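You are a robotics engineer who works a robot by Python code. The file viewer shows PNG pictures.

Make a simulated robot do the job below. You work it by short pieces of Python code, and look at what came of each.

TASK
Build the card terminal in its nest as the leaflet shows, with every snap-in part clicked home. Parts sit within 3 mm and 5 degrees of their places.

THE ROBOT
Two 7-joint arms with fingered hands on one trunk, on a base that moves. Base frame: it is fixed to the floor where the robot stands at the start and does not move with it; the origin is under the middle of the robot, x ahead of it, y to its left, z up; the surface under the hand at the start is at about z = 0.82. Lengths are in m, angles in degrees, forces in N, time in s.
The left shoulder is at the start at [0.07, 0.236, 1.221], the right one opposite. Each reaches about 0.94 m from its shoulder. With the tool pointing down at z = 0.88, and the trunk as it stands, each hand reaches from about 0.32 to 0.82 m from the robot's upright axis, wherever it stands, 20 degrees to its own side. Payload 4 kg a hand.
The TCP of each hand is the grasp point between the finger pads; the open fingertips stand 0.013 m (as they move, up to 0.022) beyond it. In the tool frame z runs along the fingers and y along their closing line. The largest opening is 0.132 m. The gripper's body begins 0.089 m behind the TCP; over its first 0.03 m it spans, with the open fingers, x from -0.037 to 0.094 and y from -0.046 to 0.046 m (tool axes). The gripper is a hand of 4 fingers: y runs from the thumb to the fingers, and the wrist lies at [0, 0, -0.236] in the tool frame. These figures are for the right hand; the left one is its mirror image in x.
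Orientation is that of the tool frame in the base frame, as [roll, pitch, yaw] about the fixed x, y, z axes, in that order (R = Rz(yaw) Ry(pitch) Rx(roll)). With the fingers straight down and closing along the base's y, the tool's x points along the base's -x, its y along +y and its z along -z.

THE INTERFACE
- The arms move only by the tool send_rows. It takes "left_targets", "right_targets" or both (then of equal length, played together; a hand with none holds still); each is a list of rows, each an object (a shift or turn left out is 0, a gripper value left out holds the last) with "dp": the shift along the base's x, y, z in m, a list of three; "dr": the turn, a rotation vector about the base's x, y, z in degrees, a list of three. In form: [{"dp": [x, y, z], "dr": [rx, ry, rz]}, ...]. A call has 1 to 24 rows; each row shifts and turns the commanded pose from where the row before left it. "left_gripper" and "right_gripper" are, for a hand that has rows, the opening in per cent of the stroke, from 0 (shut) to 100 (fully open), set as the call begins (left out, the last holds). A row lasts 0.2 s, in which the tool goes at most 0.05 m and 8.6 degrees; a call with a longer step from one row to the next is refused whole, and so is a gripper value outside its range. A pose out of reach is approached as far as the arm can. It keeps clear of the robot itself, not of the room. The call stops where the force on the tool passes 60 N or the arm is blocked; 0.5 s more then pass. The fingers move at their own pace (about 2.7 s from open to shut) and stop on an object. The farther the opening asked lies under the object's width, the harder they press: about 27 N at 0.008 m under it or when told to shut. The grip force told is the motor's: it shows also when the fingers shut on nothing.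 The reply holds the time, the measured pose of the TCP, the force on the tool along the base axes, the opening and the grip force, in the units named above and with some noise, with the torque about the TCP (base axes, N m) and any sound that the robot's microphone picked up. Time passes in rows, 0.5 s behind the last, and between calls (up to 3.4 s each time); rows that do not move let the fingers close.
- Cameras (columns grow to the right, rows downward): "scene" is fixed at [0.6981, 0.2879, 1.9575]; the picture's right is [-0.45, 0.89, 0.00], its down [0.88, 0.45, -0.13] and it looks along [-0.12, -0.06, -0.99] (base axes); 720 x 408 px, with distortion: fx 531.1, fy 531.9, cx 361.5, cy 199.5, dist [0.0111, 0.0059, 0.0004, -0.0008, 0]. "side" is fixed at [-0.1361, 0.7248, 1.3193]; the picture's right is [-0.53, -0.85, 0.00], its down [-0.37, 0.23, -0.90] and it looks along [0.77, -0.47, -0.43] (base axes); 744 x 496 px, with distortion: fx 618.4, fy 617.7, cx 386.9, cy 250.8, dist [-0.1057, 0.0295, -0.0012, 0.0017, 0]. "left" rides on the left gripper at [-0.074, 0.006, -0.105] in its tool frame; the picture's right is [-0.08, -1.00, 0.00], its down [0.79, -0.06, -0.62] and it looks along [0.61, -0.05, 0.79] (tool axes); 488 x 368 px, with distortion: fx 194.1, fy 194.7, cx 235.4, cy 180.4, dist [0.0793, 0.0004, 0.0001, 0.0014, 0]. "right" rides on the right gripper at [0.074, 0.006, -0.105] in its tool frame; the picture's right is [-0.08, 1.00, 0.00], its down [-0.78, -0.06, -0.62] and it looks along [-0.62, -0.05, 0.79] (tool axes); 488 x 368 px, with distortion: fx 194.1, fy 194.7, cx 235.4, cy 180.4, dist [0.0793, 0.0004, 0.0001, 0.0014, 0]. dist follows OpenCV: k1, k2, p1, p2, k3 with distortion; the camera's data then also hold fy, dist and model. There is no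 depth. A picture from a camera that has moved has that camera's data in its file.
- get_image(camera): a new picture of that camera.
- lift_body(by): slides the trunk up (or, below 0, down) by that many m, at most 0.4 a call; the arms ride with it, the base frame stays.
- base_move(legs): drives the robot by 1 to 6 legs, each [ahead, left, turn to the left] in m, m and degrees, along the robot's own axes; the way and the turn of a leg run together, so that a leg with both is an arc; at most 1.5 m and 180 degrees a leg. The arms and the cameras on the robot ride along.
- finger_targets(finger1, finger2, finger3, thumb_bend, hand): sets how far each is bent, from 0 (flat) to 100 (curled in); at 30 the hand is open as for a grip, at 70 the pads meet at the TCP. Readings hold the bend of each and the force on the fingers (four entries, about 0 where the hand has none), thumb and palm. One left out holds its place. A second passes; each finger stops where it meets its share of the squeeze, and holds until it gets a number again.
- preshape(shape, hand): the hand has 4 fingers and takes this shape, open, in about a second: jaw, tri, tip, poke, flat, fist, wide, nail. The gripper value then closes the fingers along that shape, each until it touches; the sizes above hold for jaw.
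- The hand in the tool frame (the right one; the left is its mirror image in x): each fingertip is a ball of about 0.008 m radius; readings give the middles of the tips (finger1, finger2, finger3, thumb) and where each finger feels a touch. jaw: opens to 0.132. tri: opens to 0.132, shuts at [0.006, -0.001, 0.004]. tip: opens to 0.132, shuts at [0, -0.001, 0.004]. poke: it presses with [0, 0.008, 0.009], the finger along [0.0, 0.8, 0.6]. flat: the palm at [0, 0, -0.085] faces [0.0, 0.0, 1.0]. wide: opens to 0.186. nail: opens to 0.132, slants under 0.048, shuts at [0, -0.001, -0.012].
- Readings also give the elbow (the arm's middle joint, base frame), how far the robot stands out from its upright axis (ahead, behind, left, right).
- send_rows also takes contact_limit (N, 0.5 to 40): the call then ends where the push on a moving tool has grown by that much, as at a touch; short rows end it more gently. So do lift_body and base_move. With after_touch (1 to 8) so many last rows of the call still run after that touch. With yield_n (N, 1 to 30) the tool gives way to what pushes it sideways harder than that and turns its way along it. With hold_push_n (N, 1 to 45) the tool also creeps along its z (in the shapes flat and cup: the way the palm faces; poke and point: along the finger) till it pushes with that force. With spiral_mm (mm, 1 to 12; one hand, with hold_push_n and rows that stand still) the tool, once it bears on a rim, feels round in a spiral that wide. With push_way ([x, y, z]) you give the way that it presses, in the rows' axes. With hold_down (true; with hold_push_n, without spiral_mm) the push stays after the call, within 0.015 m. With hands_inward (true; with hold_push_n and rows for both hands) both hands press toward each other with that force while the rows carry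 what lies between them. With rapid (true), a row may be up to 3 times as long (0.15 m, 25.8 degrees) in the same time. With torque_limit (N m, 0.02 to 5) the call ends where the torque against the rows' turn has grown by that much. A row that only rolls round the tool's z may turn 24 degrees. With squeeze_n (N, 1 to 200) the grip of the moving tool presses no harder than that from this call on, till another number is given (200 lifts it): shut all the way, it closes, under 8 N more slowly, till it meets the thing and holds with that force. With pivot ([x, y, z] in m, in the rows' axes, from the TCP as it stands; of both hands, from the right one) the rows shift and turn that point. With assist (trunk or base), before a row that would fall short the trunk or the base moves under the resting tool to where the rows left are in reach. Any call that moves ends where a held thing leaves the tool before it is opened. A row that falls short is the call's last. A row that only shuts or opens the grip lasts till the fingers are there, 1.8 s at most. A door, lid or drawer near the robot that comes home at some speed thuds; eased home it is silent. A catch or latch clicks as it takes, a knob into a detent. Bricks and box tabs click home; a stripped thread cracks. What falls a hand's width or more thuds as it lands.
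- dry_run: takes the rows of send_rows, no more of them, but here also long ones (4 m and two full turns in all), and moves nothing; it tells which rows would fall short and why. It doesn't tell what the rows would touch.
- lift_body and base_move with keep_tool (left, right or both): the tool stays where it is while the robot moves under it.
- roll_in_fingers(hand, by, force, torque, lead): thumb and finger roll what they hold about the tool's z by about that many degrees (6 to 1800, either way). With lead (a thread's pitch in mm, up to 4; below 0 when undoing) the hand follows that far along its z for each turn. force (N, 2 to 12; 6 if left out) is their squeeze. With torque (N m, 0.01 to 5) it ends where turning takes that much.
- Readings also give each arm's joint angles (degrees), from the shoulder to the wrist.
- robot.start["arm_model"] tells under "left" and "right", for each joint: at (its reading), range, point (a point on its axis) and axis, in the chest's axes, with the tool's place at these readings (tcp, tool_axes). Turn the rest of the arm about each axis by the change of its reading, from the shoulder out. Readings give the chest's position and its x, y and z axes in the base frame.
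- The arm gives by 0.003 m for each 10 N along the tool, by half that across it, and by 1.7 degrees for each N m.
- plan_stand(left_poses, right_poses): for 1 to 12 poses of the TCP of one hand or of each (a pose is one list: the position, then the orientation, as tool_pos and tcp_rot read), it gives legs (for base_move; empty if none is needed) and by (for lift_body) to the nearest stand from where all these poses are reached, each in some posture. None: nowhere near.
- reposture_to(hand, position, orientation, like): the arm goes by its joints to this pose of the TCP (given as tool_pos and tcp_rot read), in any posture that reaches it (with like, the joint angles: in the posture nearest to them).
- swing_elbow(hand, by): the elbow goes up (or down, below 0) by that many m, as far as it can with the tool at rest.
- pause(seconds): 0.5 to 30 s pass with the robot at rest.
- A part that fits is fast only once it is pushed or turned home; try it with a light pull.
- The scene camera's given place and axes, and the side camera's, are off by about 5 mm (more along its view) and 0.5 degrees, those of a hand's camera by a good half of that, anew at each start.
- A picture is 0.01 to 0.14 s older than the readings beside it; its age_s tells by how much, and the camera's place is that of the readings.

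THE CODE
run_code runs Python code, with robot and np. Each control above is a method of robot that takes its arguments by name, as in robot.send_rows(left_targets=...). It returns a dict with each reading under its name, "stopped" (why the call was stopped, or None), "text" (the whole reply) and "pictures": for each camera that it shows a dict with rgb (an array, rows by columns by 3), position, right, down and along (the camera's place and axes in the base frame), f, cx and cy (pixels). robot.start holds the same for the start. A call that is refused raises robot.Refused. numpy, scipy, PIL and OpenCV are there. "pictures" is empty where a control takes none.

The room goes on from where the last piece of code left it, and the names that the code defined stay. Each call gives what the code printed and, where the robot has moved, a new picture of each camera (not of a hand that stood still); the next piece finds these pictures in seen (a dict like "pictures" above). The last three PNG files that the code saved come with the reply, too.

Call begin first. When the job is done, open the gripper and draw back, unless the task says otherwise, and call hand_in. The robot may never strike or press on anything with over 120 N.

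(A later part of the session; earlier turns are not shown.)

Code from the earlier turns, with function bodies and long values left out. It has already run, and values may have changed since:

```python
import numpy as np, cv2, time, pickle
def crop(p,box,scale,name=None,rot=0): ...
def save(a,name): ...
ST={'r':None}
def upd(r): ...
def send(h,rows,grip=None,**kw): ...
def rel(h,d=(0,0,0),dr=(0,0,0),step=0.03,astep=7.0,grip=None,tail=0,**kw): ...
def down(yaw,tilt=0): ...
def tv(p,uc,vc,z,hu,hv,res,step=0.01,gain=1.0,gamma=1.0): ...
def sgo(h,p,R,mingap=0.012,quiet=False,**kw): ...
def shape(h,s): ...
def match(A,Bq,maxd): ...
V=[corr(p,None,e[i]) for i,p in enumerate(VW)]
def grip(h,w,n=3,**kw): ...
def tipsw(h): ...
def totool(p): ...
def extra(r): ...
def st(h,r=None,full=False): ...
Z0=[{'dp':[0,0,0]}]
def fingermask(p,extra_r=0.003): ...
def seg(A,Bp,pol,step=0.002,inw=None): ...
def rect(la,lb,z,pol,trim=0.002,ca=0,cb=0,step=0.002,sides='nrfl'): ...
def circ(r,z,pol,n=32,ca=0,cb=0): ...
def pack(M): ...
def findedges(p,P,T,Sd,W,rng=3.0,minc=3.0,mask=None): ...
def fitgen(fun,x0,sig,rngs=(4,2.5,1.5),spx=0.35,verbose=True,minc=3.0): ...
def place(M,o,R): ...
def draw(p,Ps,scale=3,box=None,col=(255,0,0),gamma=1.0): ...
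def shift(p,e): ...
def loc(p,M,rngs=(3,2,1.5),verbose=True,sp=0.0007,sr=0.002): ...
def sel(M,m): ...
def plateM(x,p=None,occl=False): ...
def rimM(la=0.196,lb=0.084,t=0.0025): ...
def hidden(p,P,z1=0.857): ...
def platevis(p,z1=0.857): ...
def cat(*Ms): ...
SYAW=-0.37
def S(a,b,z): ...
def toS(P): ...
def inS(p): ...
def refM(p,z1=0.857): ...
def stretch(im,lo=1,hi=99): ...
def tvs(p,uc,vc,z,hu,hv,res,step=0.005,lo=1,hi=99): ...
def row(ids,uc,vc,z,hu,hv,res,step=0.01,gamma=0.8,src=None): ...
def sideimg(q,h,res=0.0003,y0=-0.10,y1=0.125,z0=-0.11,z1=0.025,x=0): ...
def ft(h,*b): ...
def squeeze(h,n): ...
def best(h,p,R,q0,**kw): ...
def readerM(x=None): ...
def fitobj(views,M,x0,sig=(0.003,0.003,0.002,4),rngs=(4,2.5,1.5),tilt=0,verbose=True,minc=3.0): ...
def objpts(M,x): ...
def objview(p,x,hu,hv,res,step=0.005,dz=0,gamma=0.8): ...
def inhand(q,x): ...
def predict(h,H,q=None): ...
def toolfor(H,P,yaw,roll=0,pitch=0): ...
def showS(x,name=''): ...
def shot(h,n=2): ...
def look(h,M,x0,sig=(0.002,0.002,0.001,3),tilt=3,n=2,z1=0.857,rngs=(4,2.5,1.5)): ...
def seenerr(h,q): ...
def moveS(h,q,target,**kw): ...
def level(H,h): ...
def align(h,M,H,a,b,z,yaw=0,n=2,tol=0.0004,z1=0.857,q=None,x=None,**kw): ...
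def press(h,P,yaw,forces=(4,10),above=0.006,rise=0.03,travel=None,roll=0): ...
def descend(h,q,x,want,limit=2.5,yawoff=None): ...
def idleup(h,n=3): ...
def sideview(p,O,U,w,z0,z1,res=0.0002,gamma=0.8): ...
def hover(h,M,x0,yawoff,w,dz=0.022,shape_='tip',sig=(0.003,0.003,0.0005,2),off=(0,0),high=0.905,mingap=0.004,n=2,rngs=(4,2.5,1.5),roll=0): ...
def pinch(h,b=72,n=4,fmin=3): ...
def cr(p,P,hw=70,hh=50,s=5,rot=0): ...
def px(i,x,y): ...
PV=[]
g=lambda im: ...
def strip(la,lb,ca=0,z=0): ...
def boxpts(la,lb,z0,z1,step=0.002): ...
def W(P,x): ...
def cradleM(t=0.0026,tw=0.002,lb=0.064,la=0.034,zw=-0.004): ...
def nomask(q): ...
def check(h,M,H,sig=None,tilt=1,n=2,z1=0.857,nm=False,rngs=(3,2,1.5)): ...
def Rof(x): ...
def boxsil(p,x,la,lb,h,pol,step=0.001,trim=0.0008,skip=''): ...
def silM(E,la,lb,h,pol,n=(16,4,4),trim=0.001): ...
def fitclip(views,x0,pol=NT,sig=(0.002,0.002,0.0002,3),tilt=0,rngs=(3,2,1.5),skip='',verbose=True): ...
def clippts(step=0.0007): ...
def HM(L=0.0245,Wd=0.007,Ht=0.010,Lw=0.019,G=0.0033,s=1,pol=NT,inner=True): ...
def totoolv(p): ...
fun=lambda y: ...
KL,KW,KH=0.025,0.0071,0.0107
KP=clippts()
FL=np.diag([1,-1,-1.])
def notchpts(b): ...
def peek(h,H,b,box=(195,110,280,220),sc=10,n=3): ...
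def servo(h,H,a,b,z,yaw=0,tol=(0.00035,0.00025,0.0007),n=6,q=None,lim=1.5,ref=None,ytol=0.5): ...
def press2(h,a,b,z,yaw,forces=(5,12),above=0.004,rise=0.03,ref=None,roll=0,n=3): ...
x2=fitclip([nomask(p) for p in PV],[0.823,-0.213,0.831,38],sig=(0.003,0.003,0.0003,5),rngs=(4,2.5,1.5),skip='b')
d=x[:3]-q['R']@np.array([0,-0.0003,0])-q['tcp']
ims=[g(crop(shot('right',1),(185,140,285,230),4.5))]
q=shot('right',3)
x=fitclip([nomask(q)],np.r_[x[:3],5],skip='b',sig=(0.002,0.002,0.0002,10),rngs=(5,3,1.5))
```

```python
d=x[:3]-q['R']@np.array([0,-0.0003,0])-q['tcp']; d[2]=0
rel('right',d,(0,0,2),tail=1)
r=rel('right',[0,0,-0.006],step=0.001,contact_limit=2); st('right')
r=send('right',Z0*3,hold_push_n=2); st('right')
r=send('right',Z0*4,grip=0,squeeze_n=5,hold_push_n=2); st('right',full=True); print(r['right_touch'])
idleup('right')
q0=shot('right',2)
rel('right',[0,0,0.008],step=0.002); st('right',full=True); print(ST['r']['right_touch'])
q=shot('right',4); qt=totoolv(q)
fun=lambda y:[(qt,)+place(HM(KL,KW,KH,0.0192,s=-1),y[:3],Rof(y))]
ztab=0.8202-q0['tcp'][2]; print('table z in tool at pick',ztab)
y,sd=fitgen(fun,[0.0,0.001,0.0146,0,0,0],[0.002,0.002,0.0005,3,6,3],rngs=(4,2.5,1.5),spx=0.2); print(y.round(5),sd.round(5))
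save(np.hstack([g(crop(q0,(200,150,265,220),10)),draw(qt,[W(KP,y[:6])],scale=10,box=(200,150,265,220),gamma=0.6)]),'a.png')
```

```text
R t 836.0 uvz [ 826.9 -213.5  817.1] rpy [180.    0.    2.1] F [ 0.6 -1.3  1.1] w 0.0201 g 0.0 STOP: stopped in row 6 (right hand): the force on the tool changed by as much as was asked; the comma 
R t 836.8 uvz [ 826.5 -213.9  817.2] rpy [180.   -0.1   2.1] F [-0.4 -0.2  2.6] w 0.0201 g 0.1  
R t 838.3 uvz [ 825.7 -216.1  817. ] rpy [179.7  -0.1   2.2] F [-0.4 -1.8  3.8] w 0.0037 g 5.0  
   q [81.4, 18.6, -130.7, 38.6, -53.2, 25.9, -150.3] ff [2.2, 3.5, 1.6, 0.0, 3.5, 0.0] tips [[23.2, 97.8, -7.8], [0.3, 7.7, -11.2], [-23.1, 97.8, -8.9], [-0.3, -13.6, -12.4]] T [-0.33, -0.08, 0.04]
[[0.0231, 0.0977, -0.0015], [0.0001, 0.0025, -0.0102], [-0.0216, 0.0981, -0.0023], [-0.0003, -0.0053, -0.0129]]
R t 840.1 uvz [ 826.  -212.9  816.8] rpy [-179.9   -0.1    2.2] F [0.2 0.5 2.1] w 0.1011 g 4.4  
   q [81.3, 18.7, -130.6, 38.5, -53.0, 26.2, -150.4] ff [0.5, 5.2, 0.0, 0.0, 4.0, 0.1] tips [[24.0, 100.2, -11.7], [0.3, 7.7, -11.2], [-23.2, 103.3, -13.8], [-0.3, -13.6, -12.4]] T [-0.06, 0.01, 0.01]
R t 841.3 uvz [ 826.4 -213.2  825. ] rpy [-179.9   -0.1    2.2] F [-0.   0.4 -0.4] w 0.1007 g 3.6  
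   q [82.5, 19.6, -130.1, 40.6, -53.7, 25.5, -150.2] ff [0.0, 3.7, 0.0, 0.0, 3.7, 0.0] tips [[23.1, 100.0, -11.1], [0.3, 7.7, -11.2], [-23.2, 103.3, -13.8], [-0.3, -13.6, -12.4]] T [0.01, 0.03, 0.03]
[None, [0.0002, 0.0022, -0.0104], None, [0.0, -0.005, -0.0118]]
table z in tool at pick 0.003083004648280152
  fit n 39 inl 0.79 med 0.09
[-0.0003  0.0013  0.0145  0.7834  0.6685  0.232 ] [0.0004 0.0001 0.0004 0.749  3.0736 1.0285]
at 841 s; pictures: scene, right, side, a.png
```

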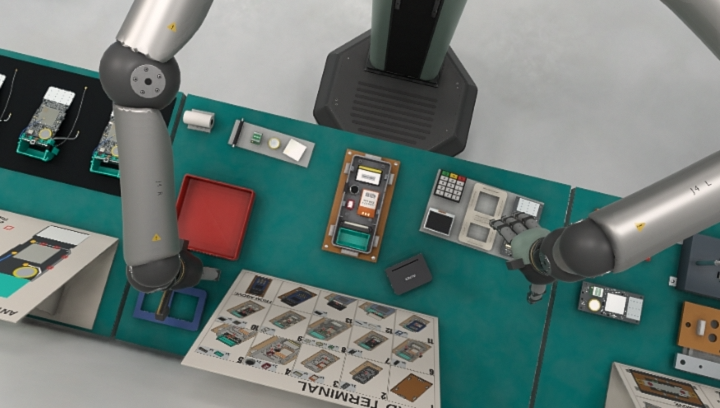

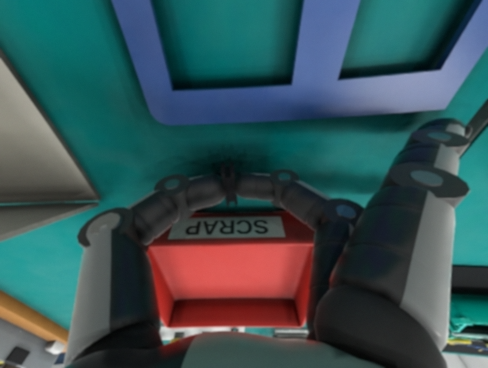

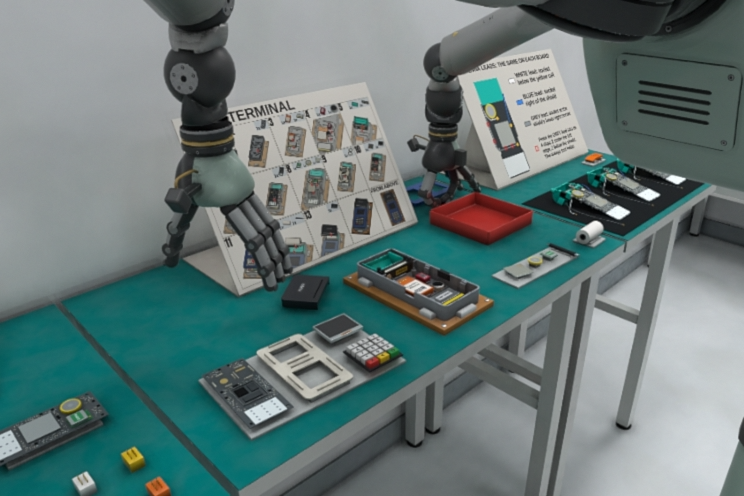

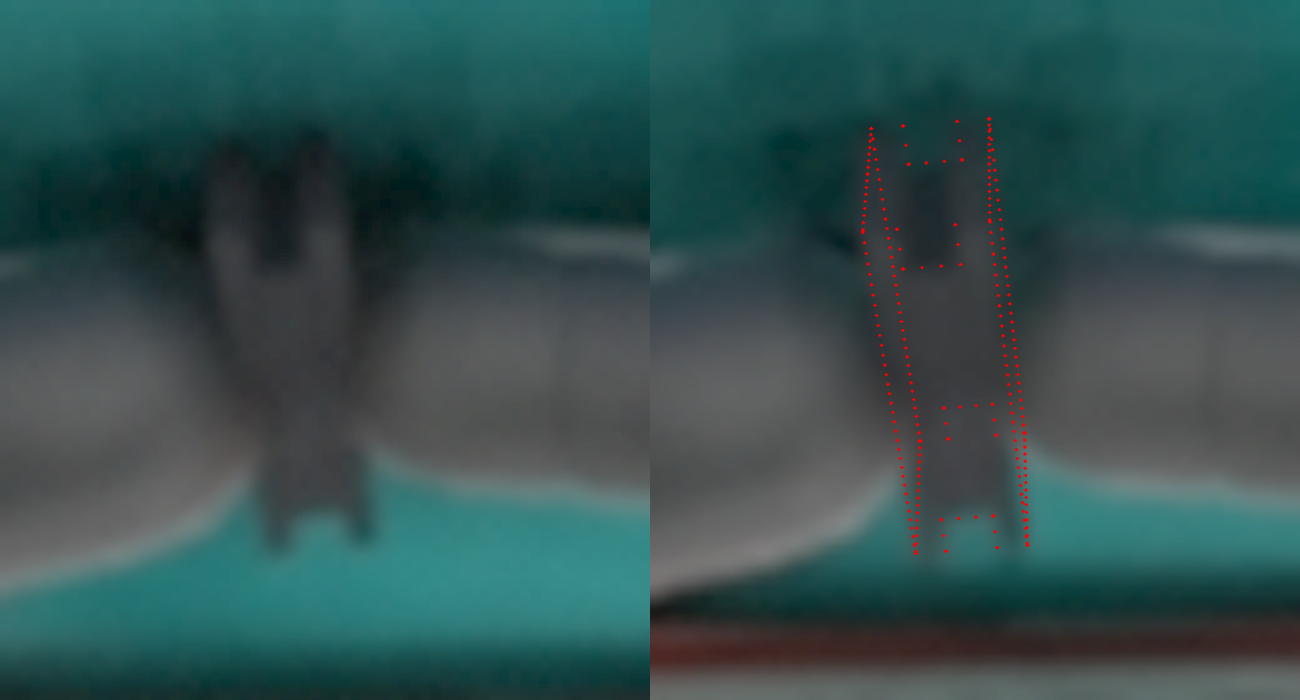

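```python
rel('right',[0,0,0.06],step=0.01)
sgo('right',[0.76,-0.21,0.89],down(300),step=0.015,astep=6,quiet=True)
sgo('right',[0.70,-0.13,0.89],down(235),step=0.015,astep=6,quiet=True)
sgo('right',[0.68,-0.05,0.885],down(180),step=0.015,astep=6); st('right',full=True)
q=shot('right',6); qt=totoolv(q)
y,sd=fitgen(fun,[0.0,0.001,0.0142,0,0,0],[0.002,0.002,0.0005,3,6,3],rngs=(4,2.5,1.5),spx=0.2); print(y.round(5),sd.round(5))
save(np.hstack([g(crop(q,(200,150,265,220),10)),draw(qt,[W(KP,y[:6])],scale=10,box=(200,150,265,220),gamma=0.6)]),'a.png')
```

```text
R t 851.5 uvz [679.1 -50.7 885. ] rpy [-179.8   -0.5 -179.9] F [-0.5 -0.1  0.1] w 0.1007 g 3.4  
R t 851.5 uvz [679.1 -50.7 885. ] rpy [-179.8   -0.5 -179.9] F [-0.5 -0.1  0.1] w 0.1007 g 3.4  
   q [83.5, 31.1, -103.6, 93.5, -73.7, -6.5, 61.9] ff [0.1, 3.7, 0.0, 0.0, 3.7, 0.0] tips [[23.1, 100.0, -11.1], [0.3, 7.7, -11.2], [-23.2, 103.3, -13.8], [-0.3, -13.6, -12.4]] T [-0.02, -0.02, 0.01]
  fit n 57 inl 0.91 med 0.21
[-0.0014  0.0014  0.0137  0.8511  2.8607 -1.5607] [0.0003 0.0001 0.0004 0.4687 1.4634 1.2096]
at 852 s; pictures: scene, right, side, a.png
```

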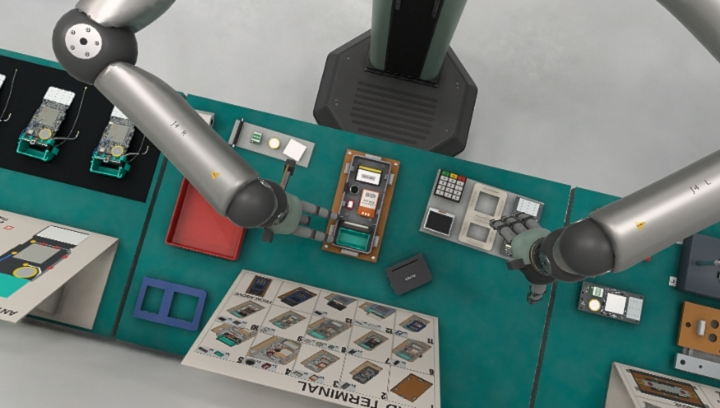

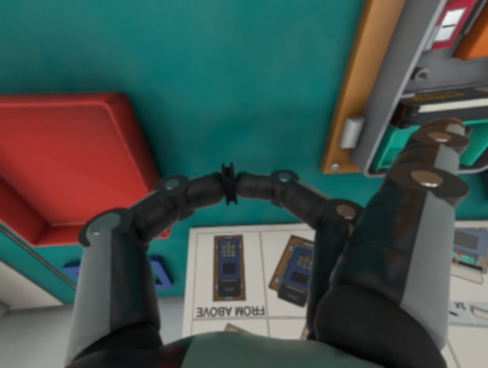

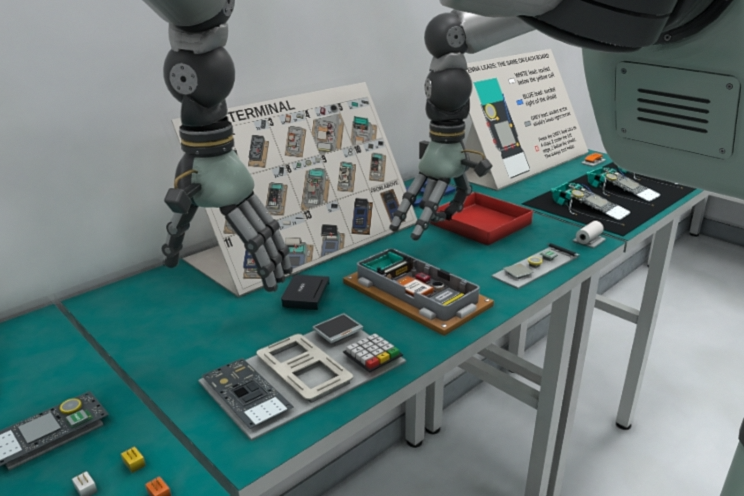

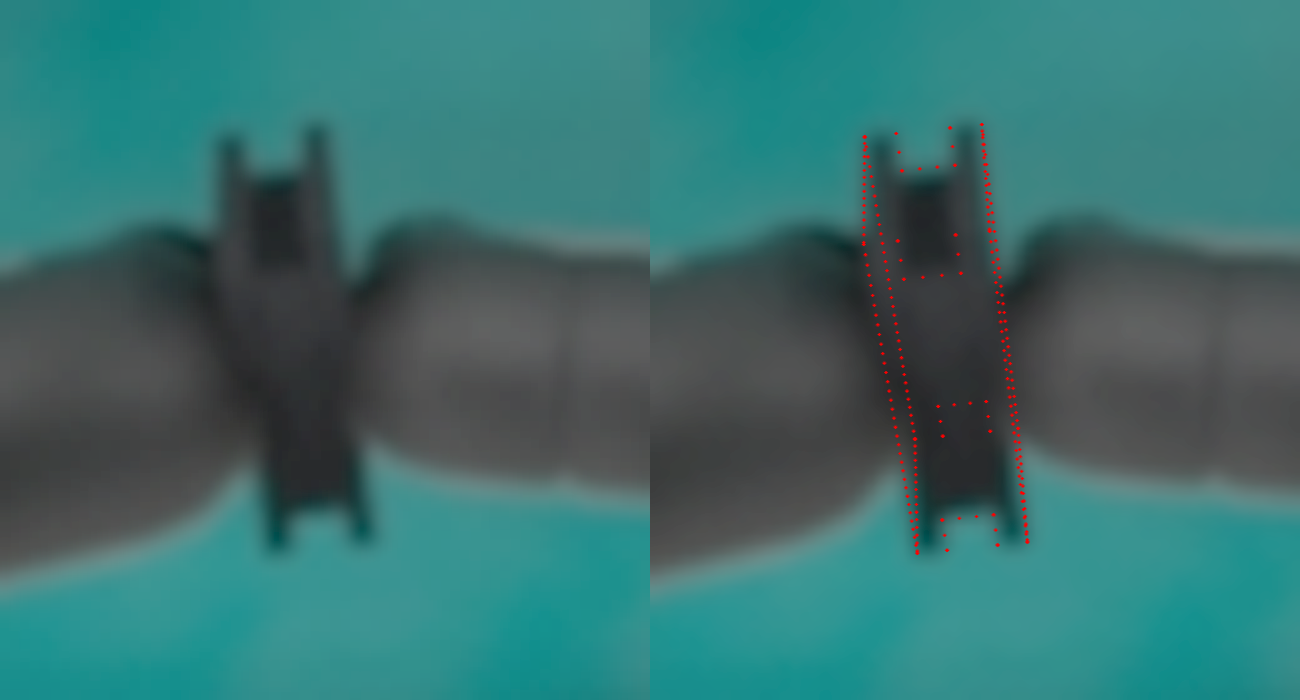

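```python
y[5]=-0.7
H=(FL@np.array([y[0]+0.0002,y[1],y[2]+0.0002]),FL@Rof(y))
p,R=toolfor(H,S(-0.0245,0.04075,0.895),SYAW+180); sgo('right',p,R,step=0.012,astep=6)
p,R=toolfor(H,S(-0.0245,0.04075,0.873),SYAW+180); sgo('right',p,R,step=0.005); st('right',full=True)
q,x=servo('right',H,-0.0245,0.04075,0.8688,yaw=180,n=8)
q,x=peek('right',H,0.04075,sc=8,box=(190,110,275,220))
```

```text
R t 855.8 uvz [589.2 138.7 881.4] rpy [177.1   1.  178.6] F [-0.3 -0.8 -0.2] w 0.1007 g 3.6  
R t 857.0 uvz [589.9 139.2 858.5] rpy [177.1   1.  178.6] F [-0.4  0.6  0.9] w 0.1007 g 3.9  
R t 857.0 uvz [589.9 139.2 858.5] rpy [177.1   1.  178.6] F [-0.4  0.6  0.9] w 0.1007 g 3.9  
   q [81.4, 7.7, -107.5, 96.5, -69.4, -11.8, 89.0] ff [0.0, 3.6, 0.0, 0.1, 3.7, 0.1] tips [[23.1, 100.0, -11.1], [0.3, 7.7, -11.2], [-23.2, 103.3, -13.8], [-0.3, -13.6, -12.4]] T [0.0, 0.0, 0.01]
  err mm [0.37 1.88 4.53] dyaw 0.17 read-seen [ 0.4 -0.7 -1. ]
  err mm [ 0.1  -0.27  0.05] dyaw 0.17 read-seen [-0.8 -0.7  0.6]
  err mm [ 0.09 -0.27  0.07] dyaw 0.15 read-seen [-0.8 -0.7  0.5]
  err mm [ 0.15 -0.27  0.11] dyaw 0.16 read-seen [-0.9 -0.7  0.6]
  err mm [-0.75  0.18  0.36] dyaw 0.17 read-seen [ 0.2 -0.9 -0.1]
  err mm [-0.58  0.05 -0.59] dyaw 0.12 read-seen [ 0.6 -0.9 -0.3]
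  err mm [ 0.76 -0.08 -0.45] dyaw 0.14 read-seen [ 0.2  0.2 -0.4]
  err mm [-0.18  0.47 -0.06] dyaw 0.14 read-seen [ 0.3 -0.2 -1.2]
  err mm [0.15 0.16 0.11] dyaw 0.15 read-seen [ 0.2 -0.2 -1.2]
clip in shell frame mm [-24.35  40.91 868.92] yaw 179.85 roll 0.1 pitch 0.2
   tcp seen [-25.29  43.01 855.1 ] read [-25.1   42.86 853.9 ]
at 862 s; pictures: scene, right, side, a.png
```

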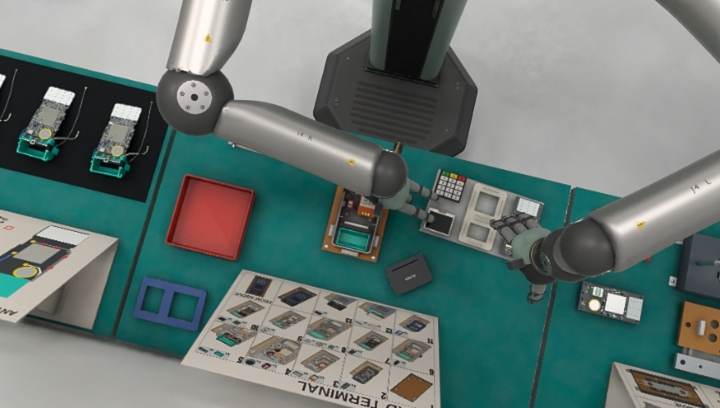

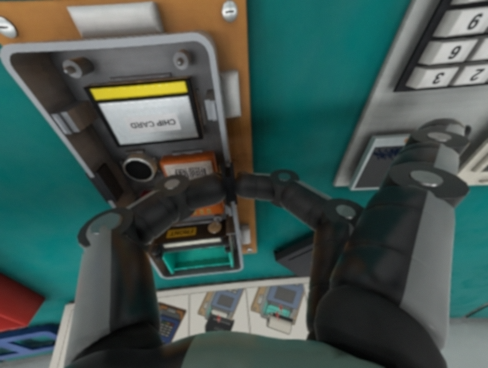

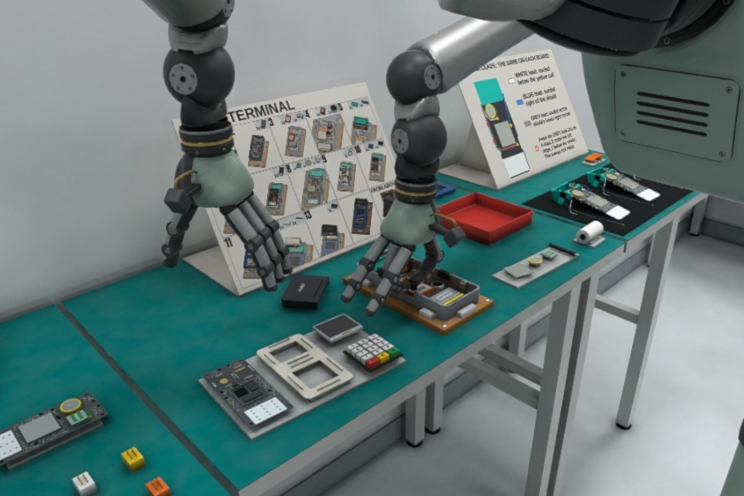

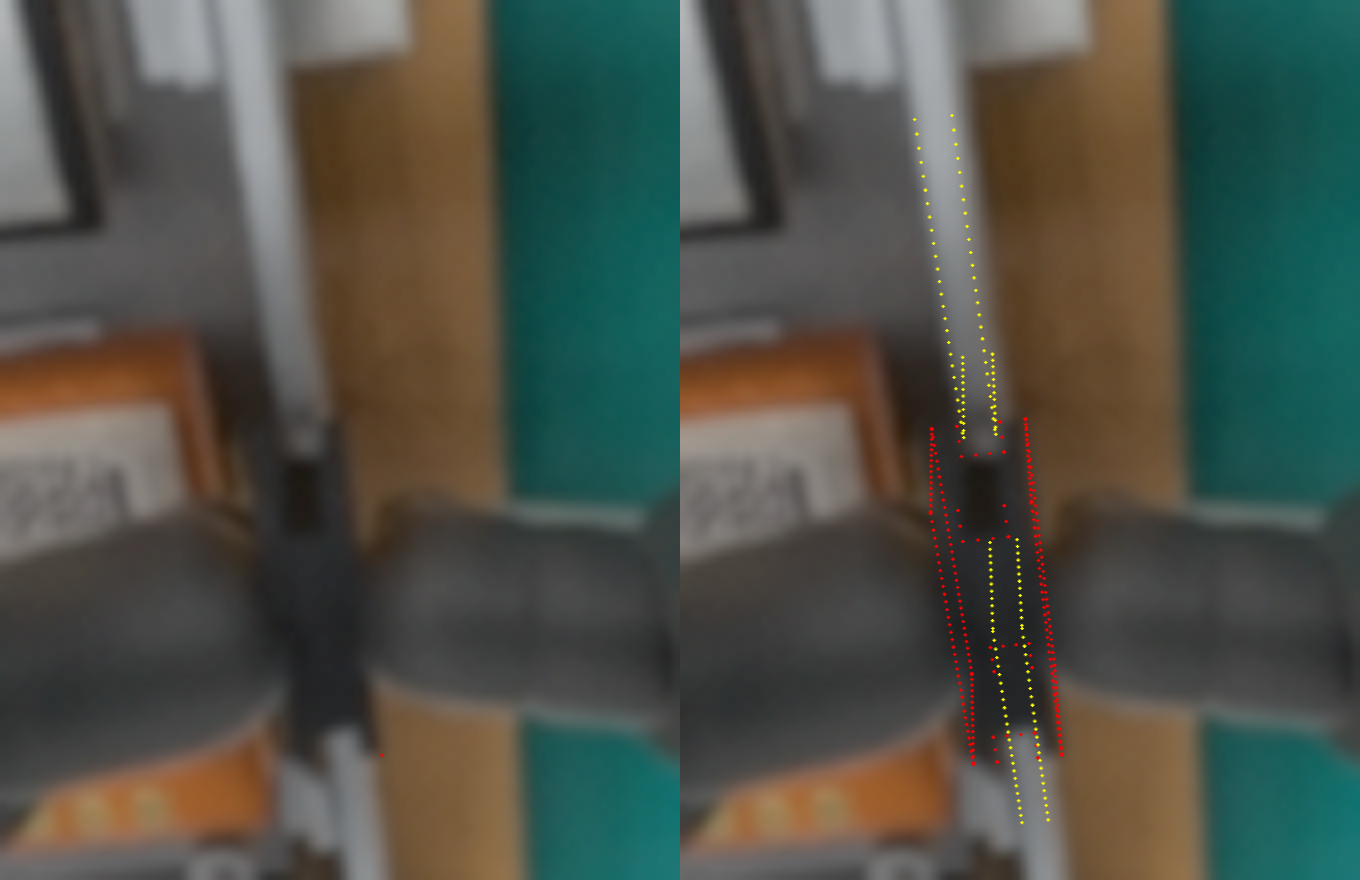

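```python
r=rel('right',[0,0.0001,-0.007],step=0.0007,contact_limit=1.5); st('right',full=True)
q,x=peek('right',H,0.04075,sc=8,box=(190,110,275,220))
```

```text
R t 864.7 uvz [589.4 136.2 849.2] rpy [177.2   1.  178.6] F [-0.3  0.6  0.7] w 0.1007 g 4.4  
   q [80.3, 8.0, -108.2, 95.7, -68.4, -12.6, 87.9] ff [0.0, 3.8, 0.0, 0.0, 3.5, 0.0] tips [[23.1, 100.0, -11.1], [0.3, 7.7, -11.2], [-23.2, 103.3, -13.8], [-0.3, -13.6, -12.4]] T [-0.02, 0.0, 0.01]
clip in shell frame mm [-23.93  39.95 862.41] yaw 179.80 roll 0.1 pitch 0.3
   tcp seen [-24.84  42.06 848.59] read [-25.03  40.89 849.2 ]
at 865 s; pictures: scene, right, side, a.png
```

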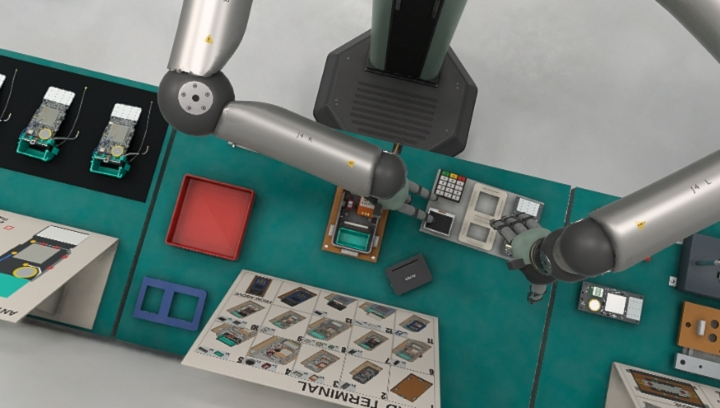

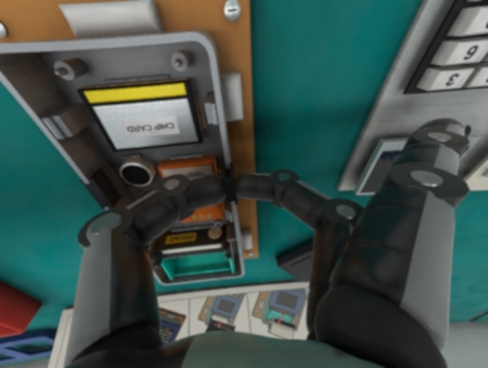

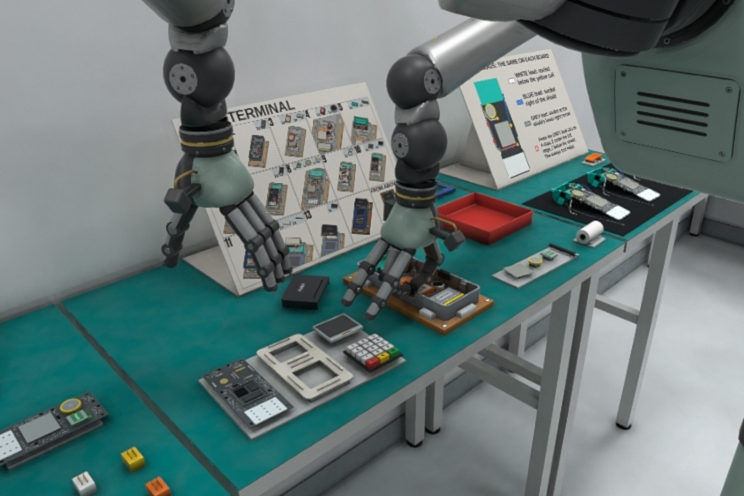

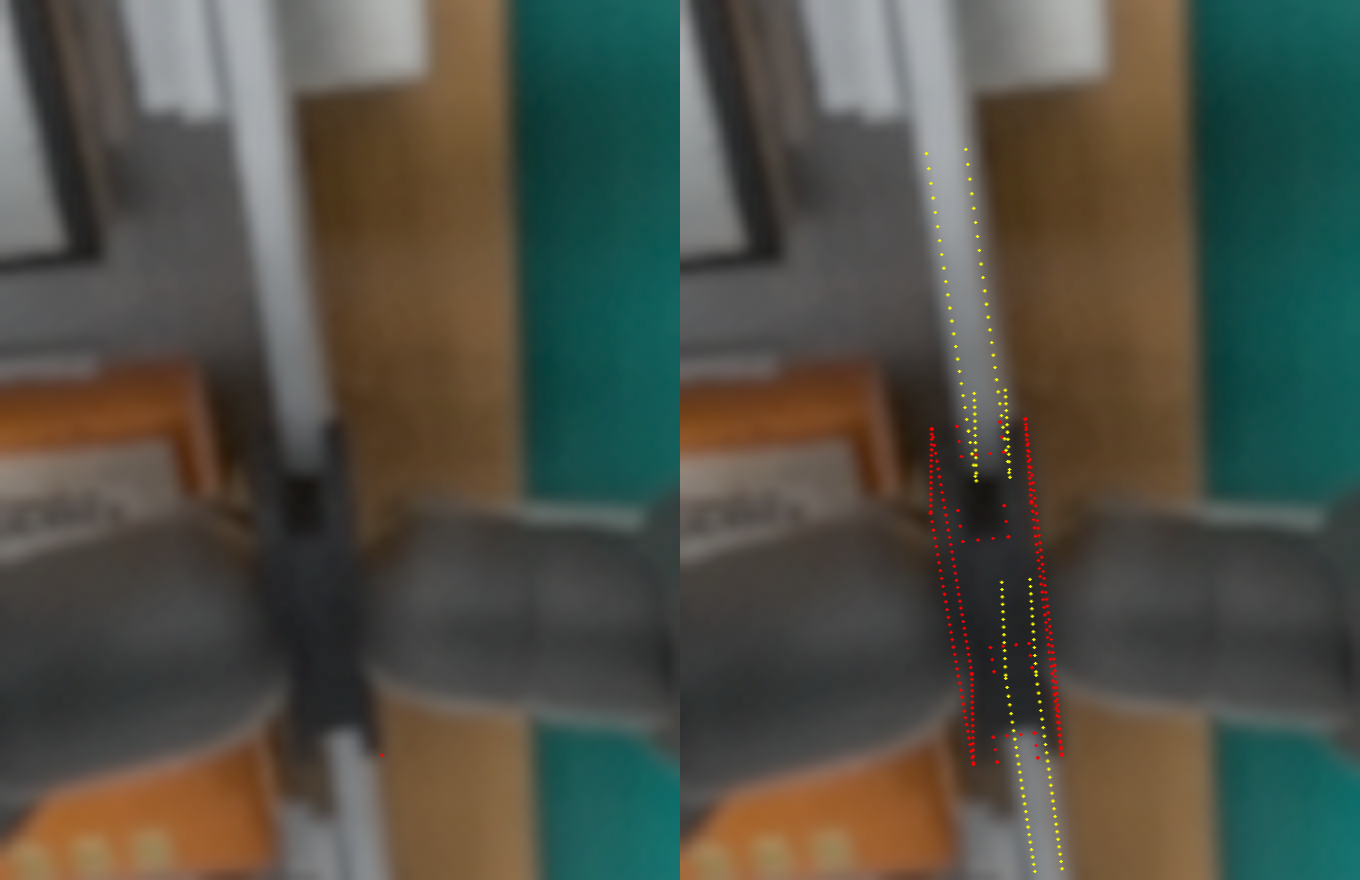

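```python
r=rel('right',[-0.0002,0.0003,-0.0045],step=0.0007,contact_limit=1.5); st('right')
q,x=peek('right',H,0.04075,sc=8,box=(190,110,275,220))
grip('right',0.014,n=4); st('right',full=True); squeeze('right',200)
rel('right',[0,0,0.03],step=0.005)
q=shot('right',3); q=loc(q,refM(q),verbose=False)
xk=np.r_[S(-0.0245,0.04075,0.855),SYAW,0,0]
save(np.hstack([draw(q,[W(KP,xk)[:1]],scale=8,box=(190,80,275,190),gamma=0.7),draw(q,[W(KP,xk)],scale=8,box=(190,80,275,190),gamma=0.7)]),'a.png')
```

```text
R t 866.5 uvz [589.4 136.7 844.7] rpy [177.2   1.  178.6] F [-0.   0.7 -0.5] w 0.1007 g 4.0  
clip in shell frame mm [-24.4   40.82 858.4 ] yaw 179.82 roll 0.1 pitch 0.3
   tcp seen [-25.32  42.93 844.58] read [-25.12  41.42 844.7 ]
R t 868.3 uvz [589.3 136.7 844.7] rpy [177.2   1.  178.6] F [-0.2  1.2 -0.2] w 0.0134 g 0.0  
   q [79.9, 7.7, -108.4, 95.1, -68.1, -12.9, 87.6] ff [0.0, 0.1, 0.0, 0.0, 0.0, 0.0] tips [[23.0, 103.2, -12.0], [-0.6, 15.1, -10.3], [-23.0, 102.9, -12.3], [-0.7, -17.1, -13.1]] T [0.03, -0.01, -0.01]
at 870 s; pictures: scene, right, side, a.png
```

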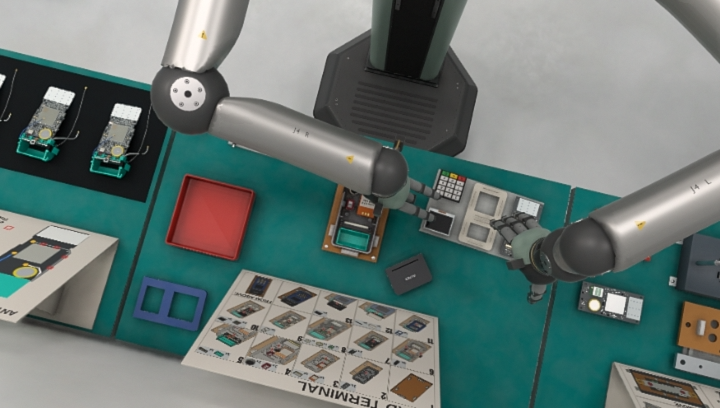

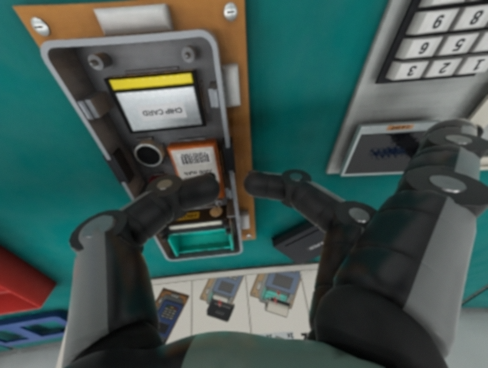

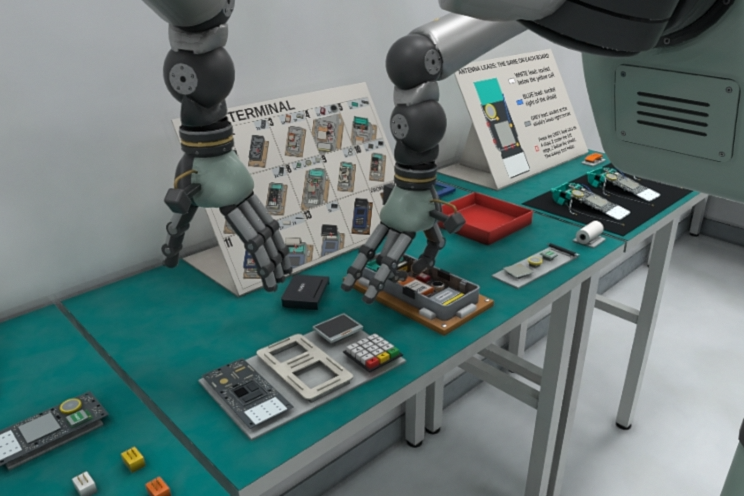

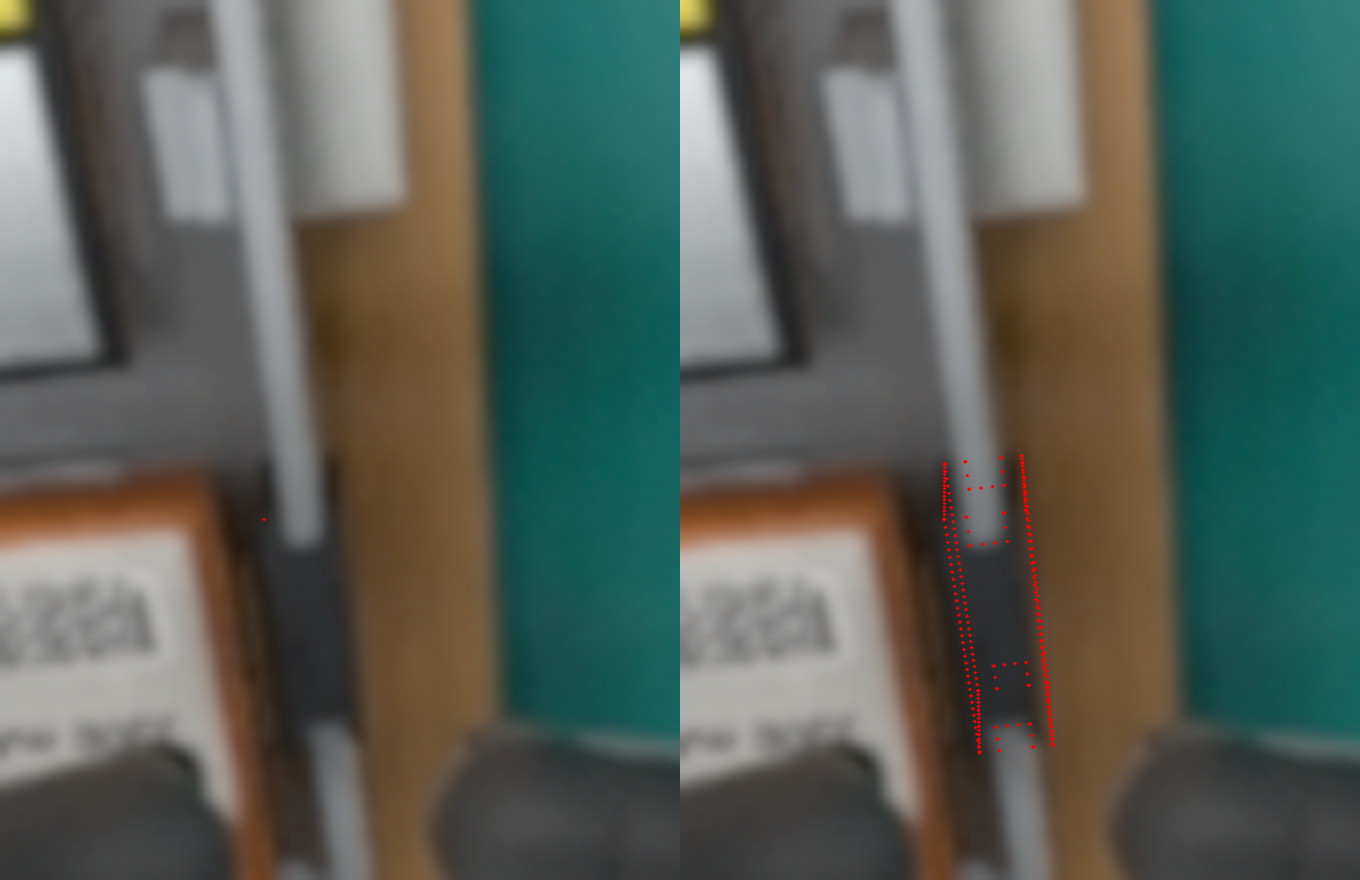

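```python
rel('right',[0,0,0.025]); shape('right','poke'); upd(robot.pause(seconds=0.6))
press2('right',-0.0245,0.0385,0.855,180,forces=(6,14),above=0.003)
rel('right',[0,0,0.03])
sgo('right',[0.62,-0.20,0.98],down(180),astep=8,quiet=True); shape('right','jaw')
save(row([0,1,2,3],0.58,0.435,0.835,0.08,0.045,0.00027),'a.png')
for i in range(10): print(i,V[i]['hand'],V[i]['position'].round(3),np.round(V[i]['along'],2))
```

```text
over, err [-0.3 -0.3  1.3]
R t 875.8 uvz [590.  134.2 868.9] rpy [ 179.7    0.  -179.9] F [ 0.5 -0.3  2.6] w 0.0 g 0.0 STOP: stopped in row 5 (right hand): the force on the tool changed by as much as was asked; the comma 
R t 878.1 uvz [592.  134.5 869.5] rpy [ 179.7    0.  -179.9] F [0.1 0.5 4.6] w 0.0 g 0.0 STOP: stopped in row 8 (right hand): the force on the tool changed by as much as was asked; the comma 
   thumb low point (seen) [-23.5  39.9 857. ] touch [None, None, None, [0.0, 0.0022, 0.0162]] heard []
0 left [0.526 0.335 1.021] [ 0.62  0.05 -0.79]
1 left [0.556 0.295 1.024] [ 0.26  0.56 -0.79]
2 left [0.574 0.366 1.019] [ 0.39  0.05 -0.92]
3 left [0.547 0.383 1.022] [ 0.35 -0.51 -0.78]
4 left [0.569 0.326 1.017] [ 0.05 -0.31 -0.95]
5 left [0.597 0.386 1.072] [-0.27 -0.56 -0.79]
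6 left [0.625 0.346 1.023] [-0.61 -0.04 -0.79]
7 left [0.618 0.311 1.022] [-0.5   0.36 -0.79]
8 left [0.626 0.411 0.991] [-0.62 -0.42 -0.66]
9 left [0.571 0.39  1.003] [ 0.04 -0.61 -0.79]
at 885 s; pictures: scene, right, side, a.png
```

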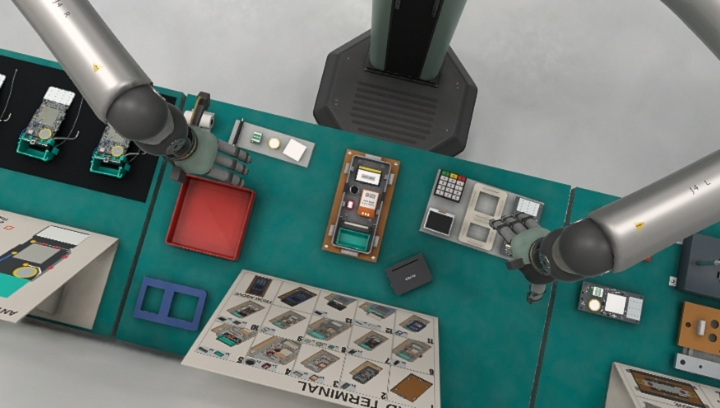

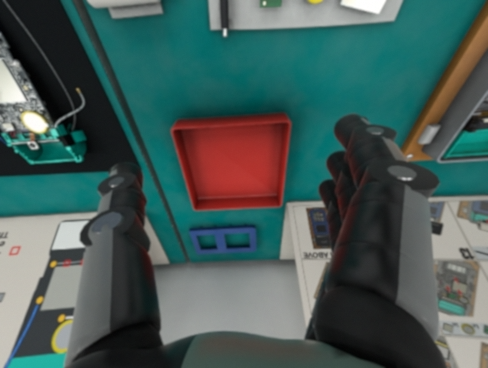

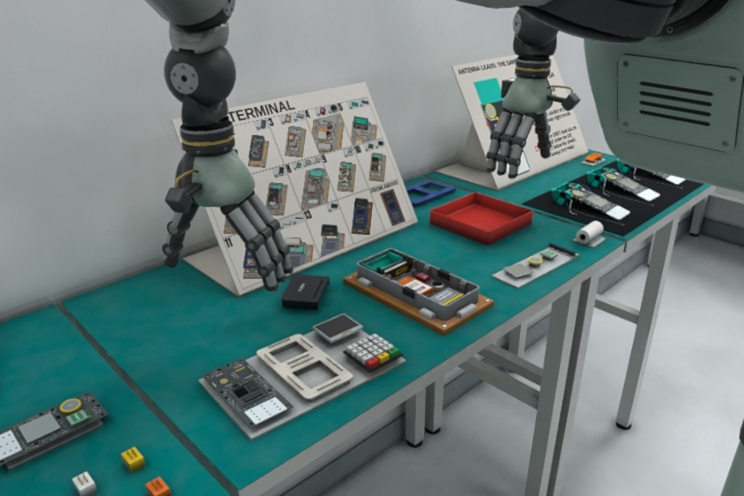

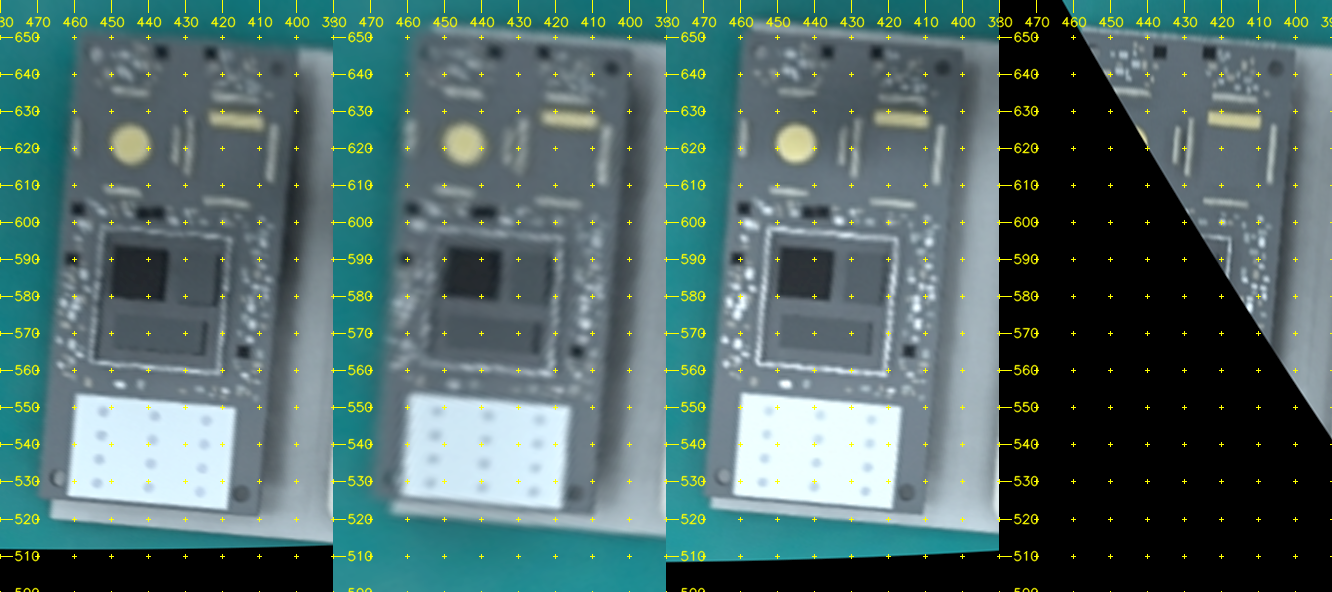

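```python
ft('left',0,0,0,0)
BV=[]
for p,yaw in [([0.62,0.435,0.90],-4),([0.60,0.435,0.868],-4),([0.545,0.435,0.875],-4),([0.585,0.40,0.875],-94),([0.585,0.45,0.865],-94),([0.585,0.44,0.875],-150)]:
    try: sgo('left',p,down(yaw),astep=8,step=0.02); BV.append(shot('left',3))
    except RuntimeError as e: print(e)
save(np.hstack([tv(p,0.585,0.435,0.835,0.072,0.04,0.00018,gamma=0.9) for p in (BV[0],BV[1],BV[3])]),'a.png')
save(np.vstack([crop(BV[2],(140,90,340,240),5),crop(BV[4],(130,130,330,230),5)]),'b.png')
```

```text
L t 888.5 uvz [620.1 434.6 899.8] rpy [180.    0.1  -3.7] F [-0.2  0.1  0. ] w 0.1843 g 0.0  
L t 889.4 uvz [599.8 434.3 866.7] rpy [180.    0.1  -3.8] F [ 0.1 -0.2  0.5] w 0.1843 g 0.1  
L t 890.6 uvz [545.2 435.8 875.5] rpy [180.    0.1  -4.4] F [ 0.2  0.1 -0.2] w 0.1843 g 0.1  
L t 893.3 uvz [585.1 400.5 876.2] rpy [-179.9   -0.1  -94.4] F [ 0.4  0.3 -0.7] w 0.1843 g 0.1  
L t 894.4 uvz [584.5 450.5 864.5] rpy [-179.9   -0.5  -93.8] F [-0.3  1.1 -0.4] w 0.1843 g 0.1  
L t 896.5 uvz [585.6 439.2 874.5] rpy [ 179.7    0.  -149.8] F [ 0.8  0.  -0.8] w 0.1843 g 0.0
at 896 s; pictures: scene, left, side, a.png, b.png
```

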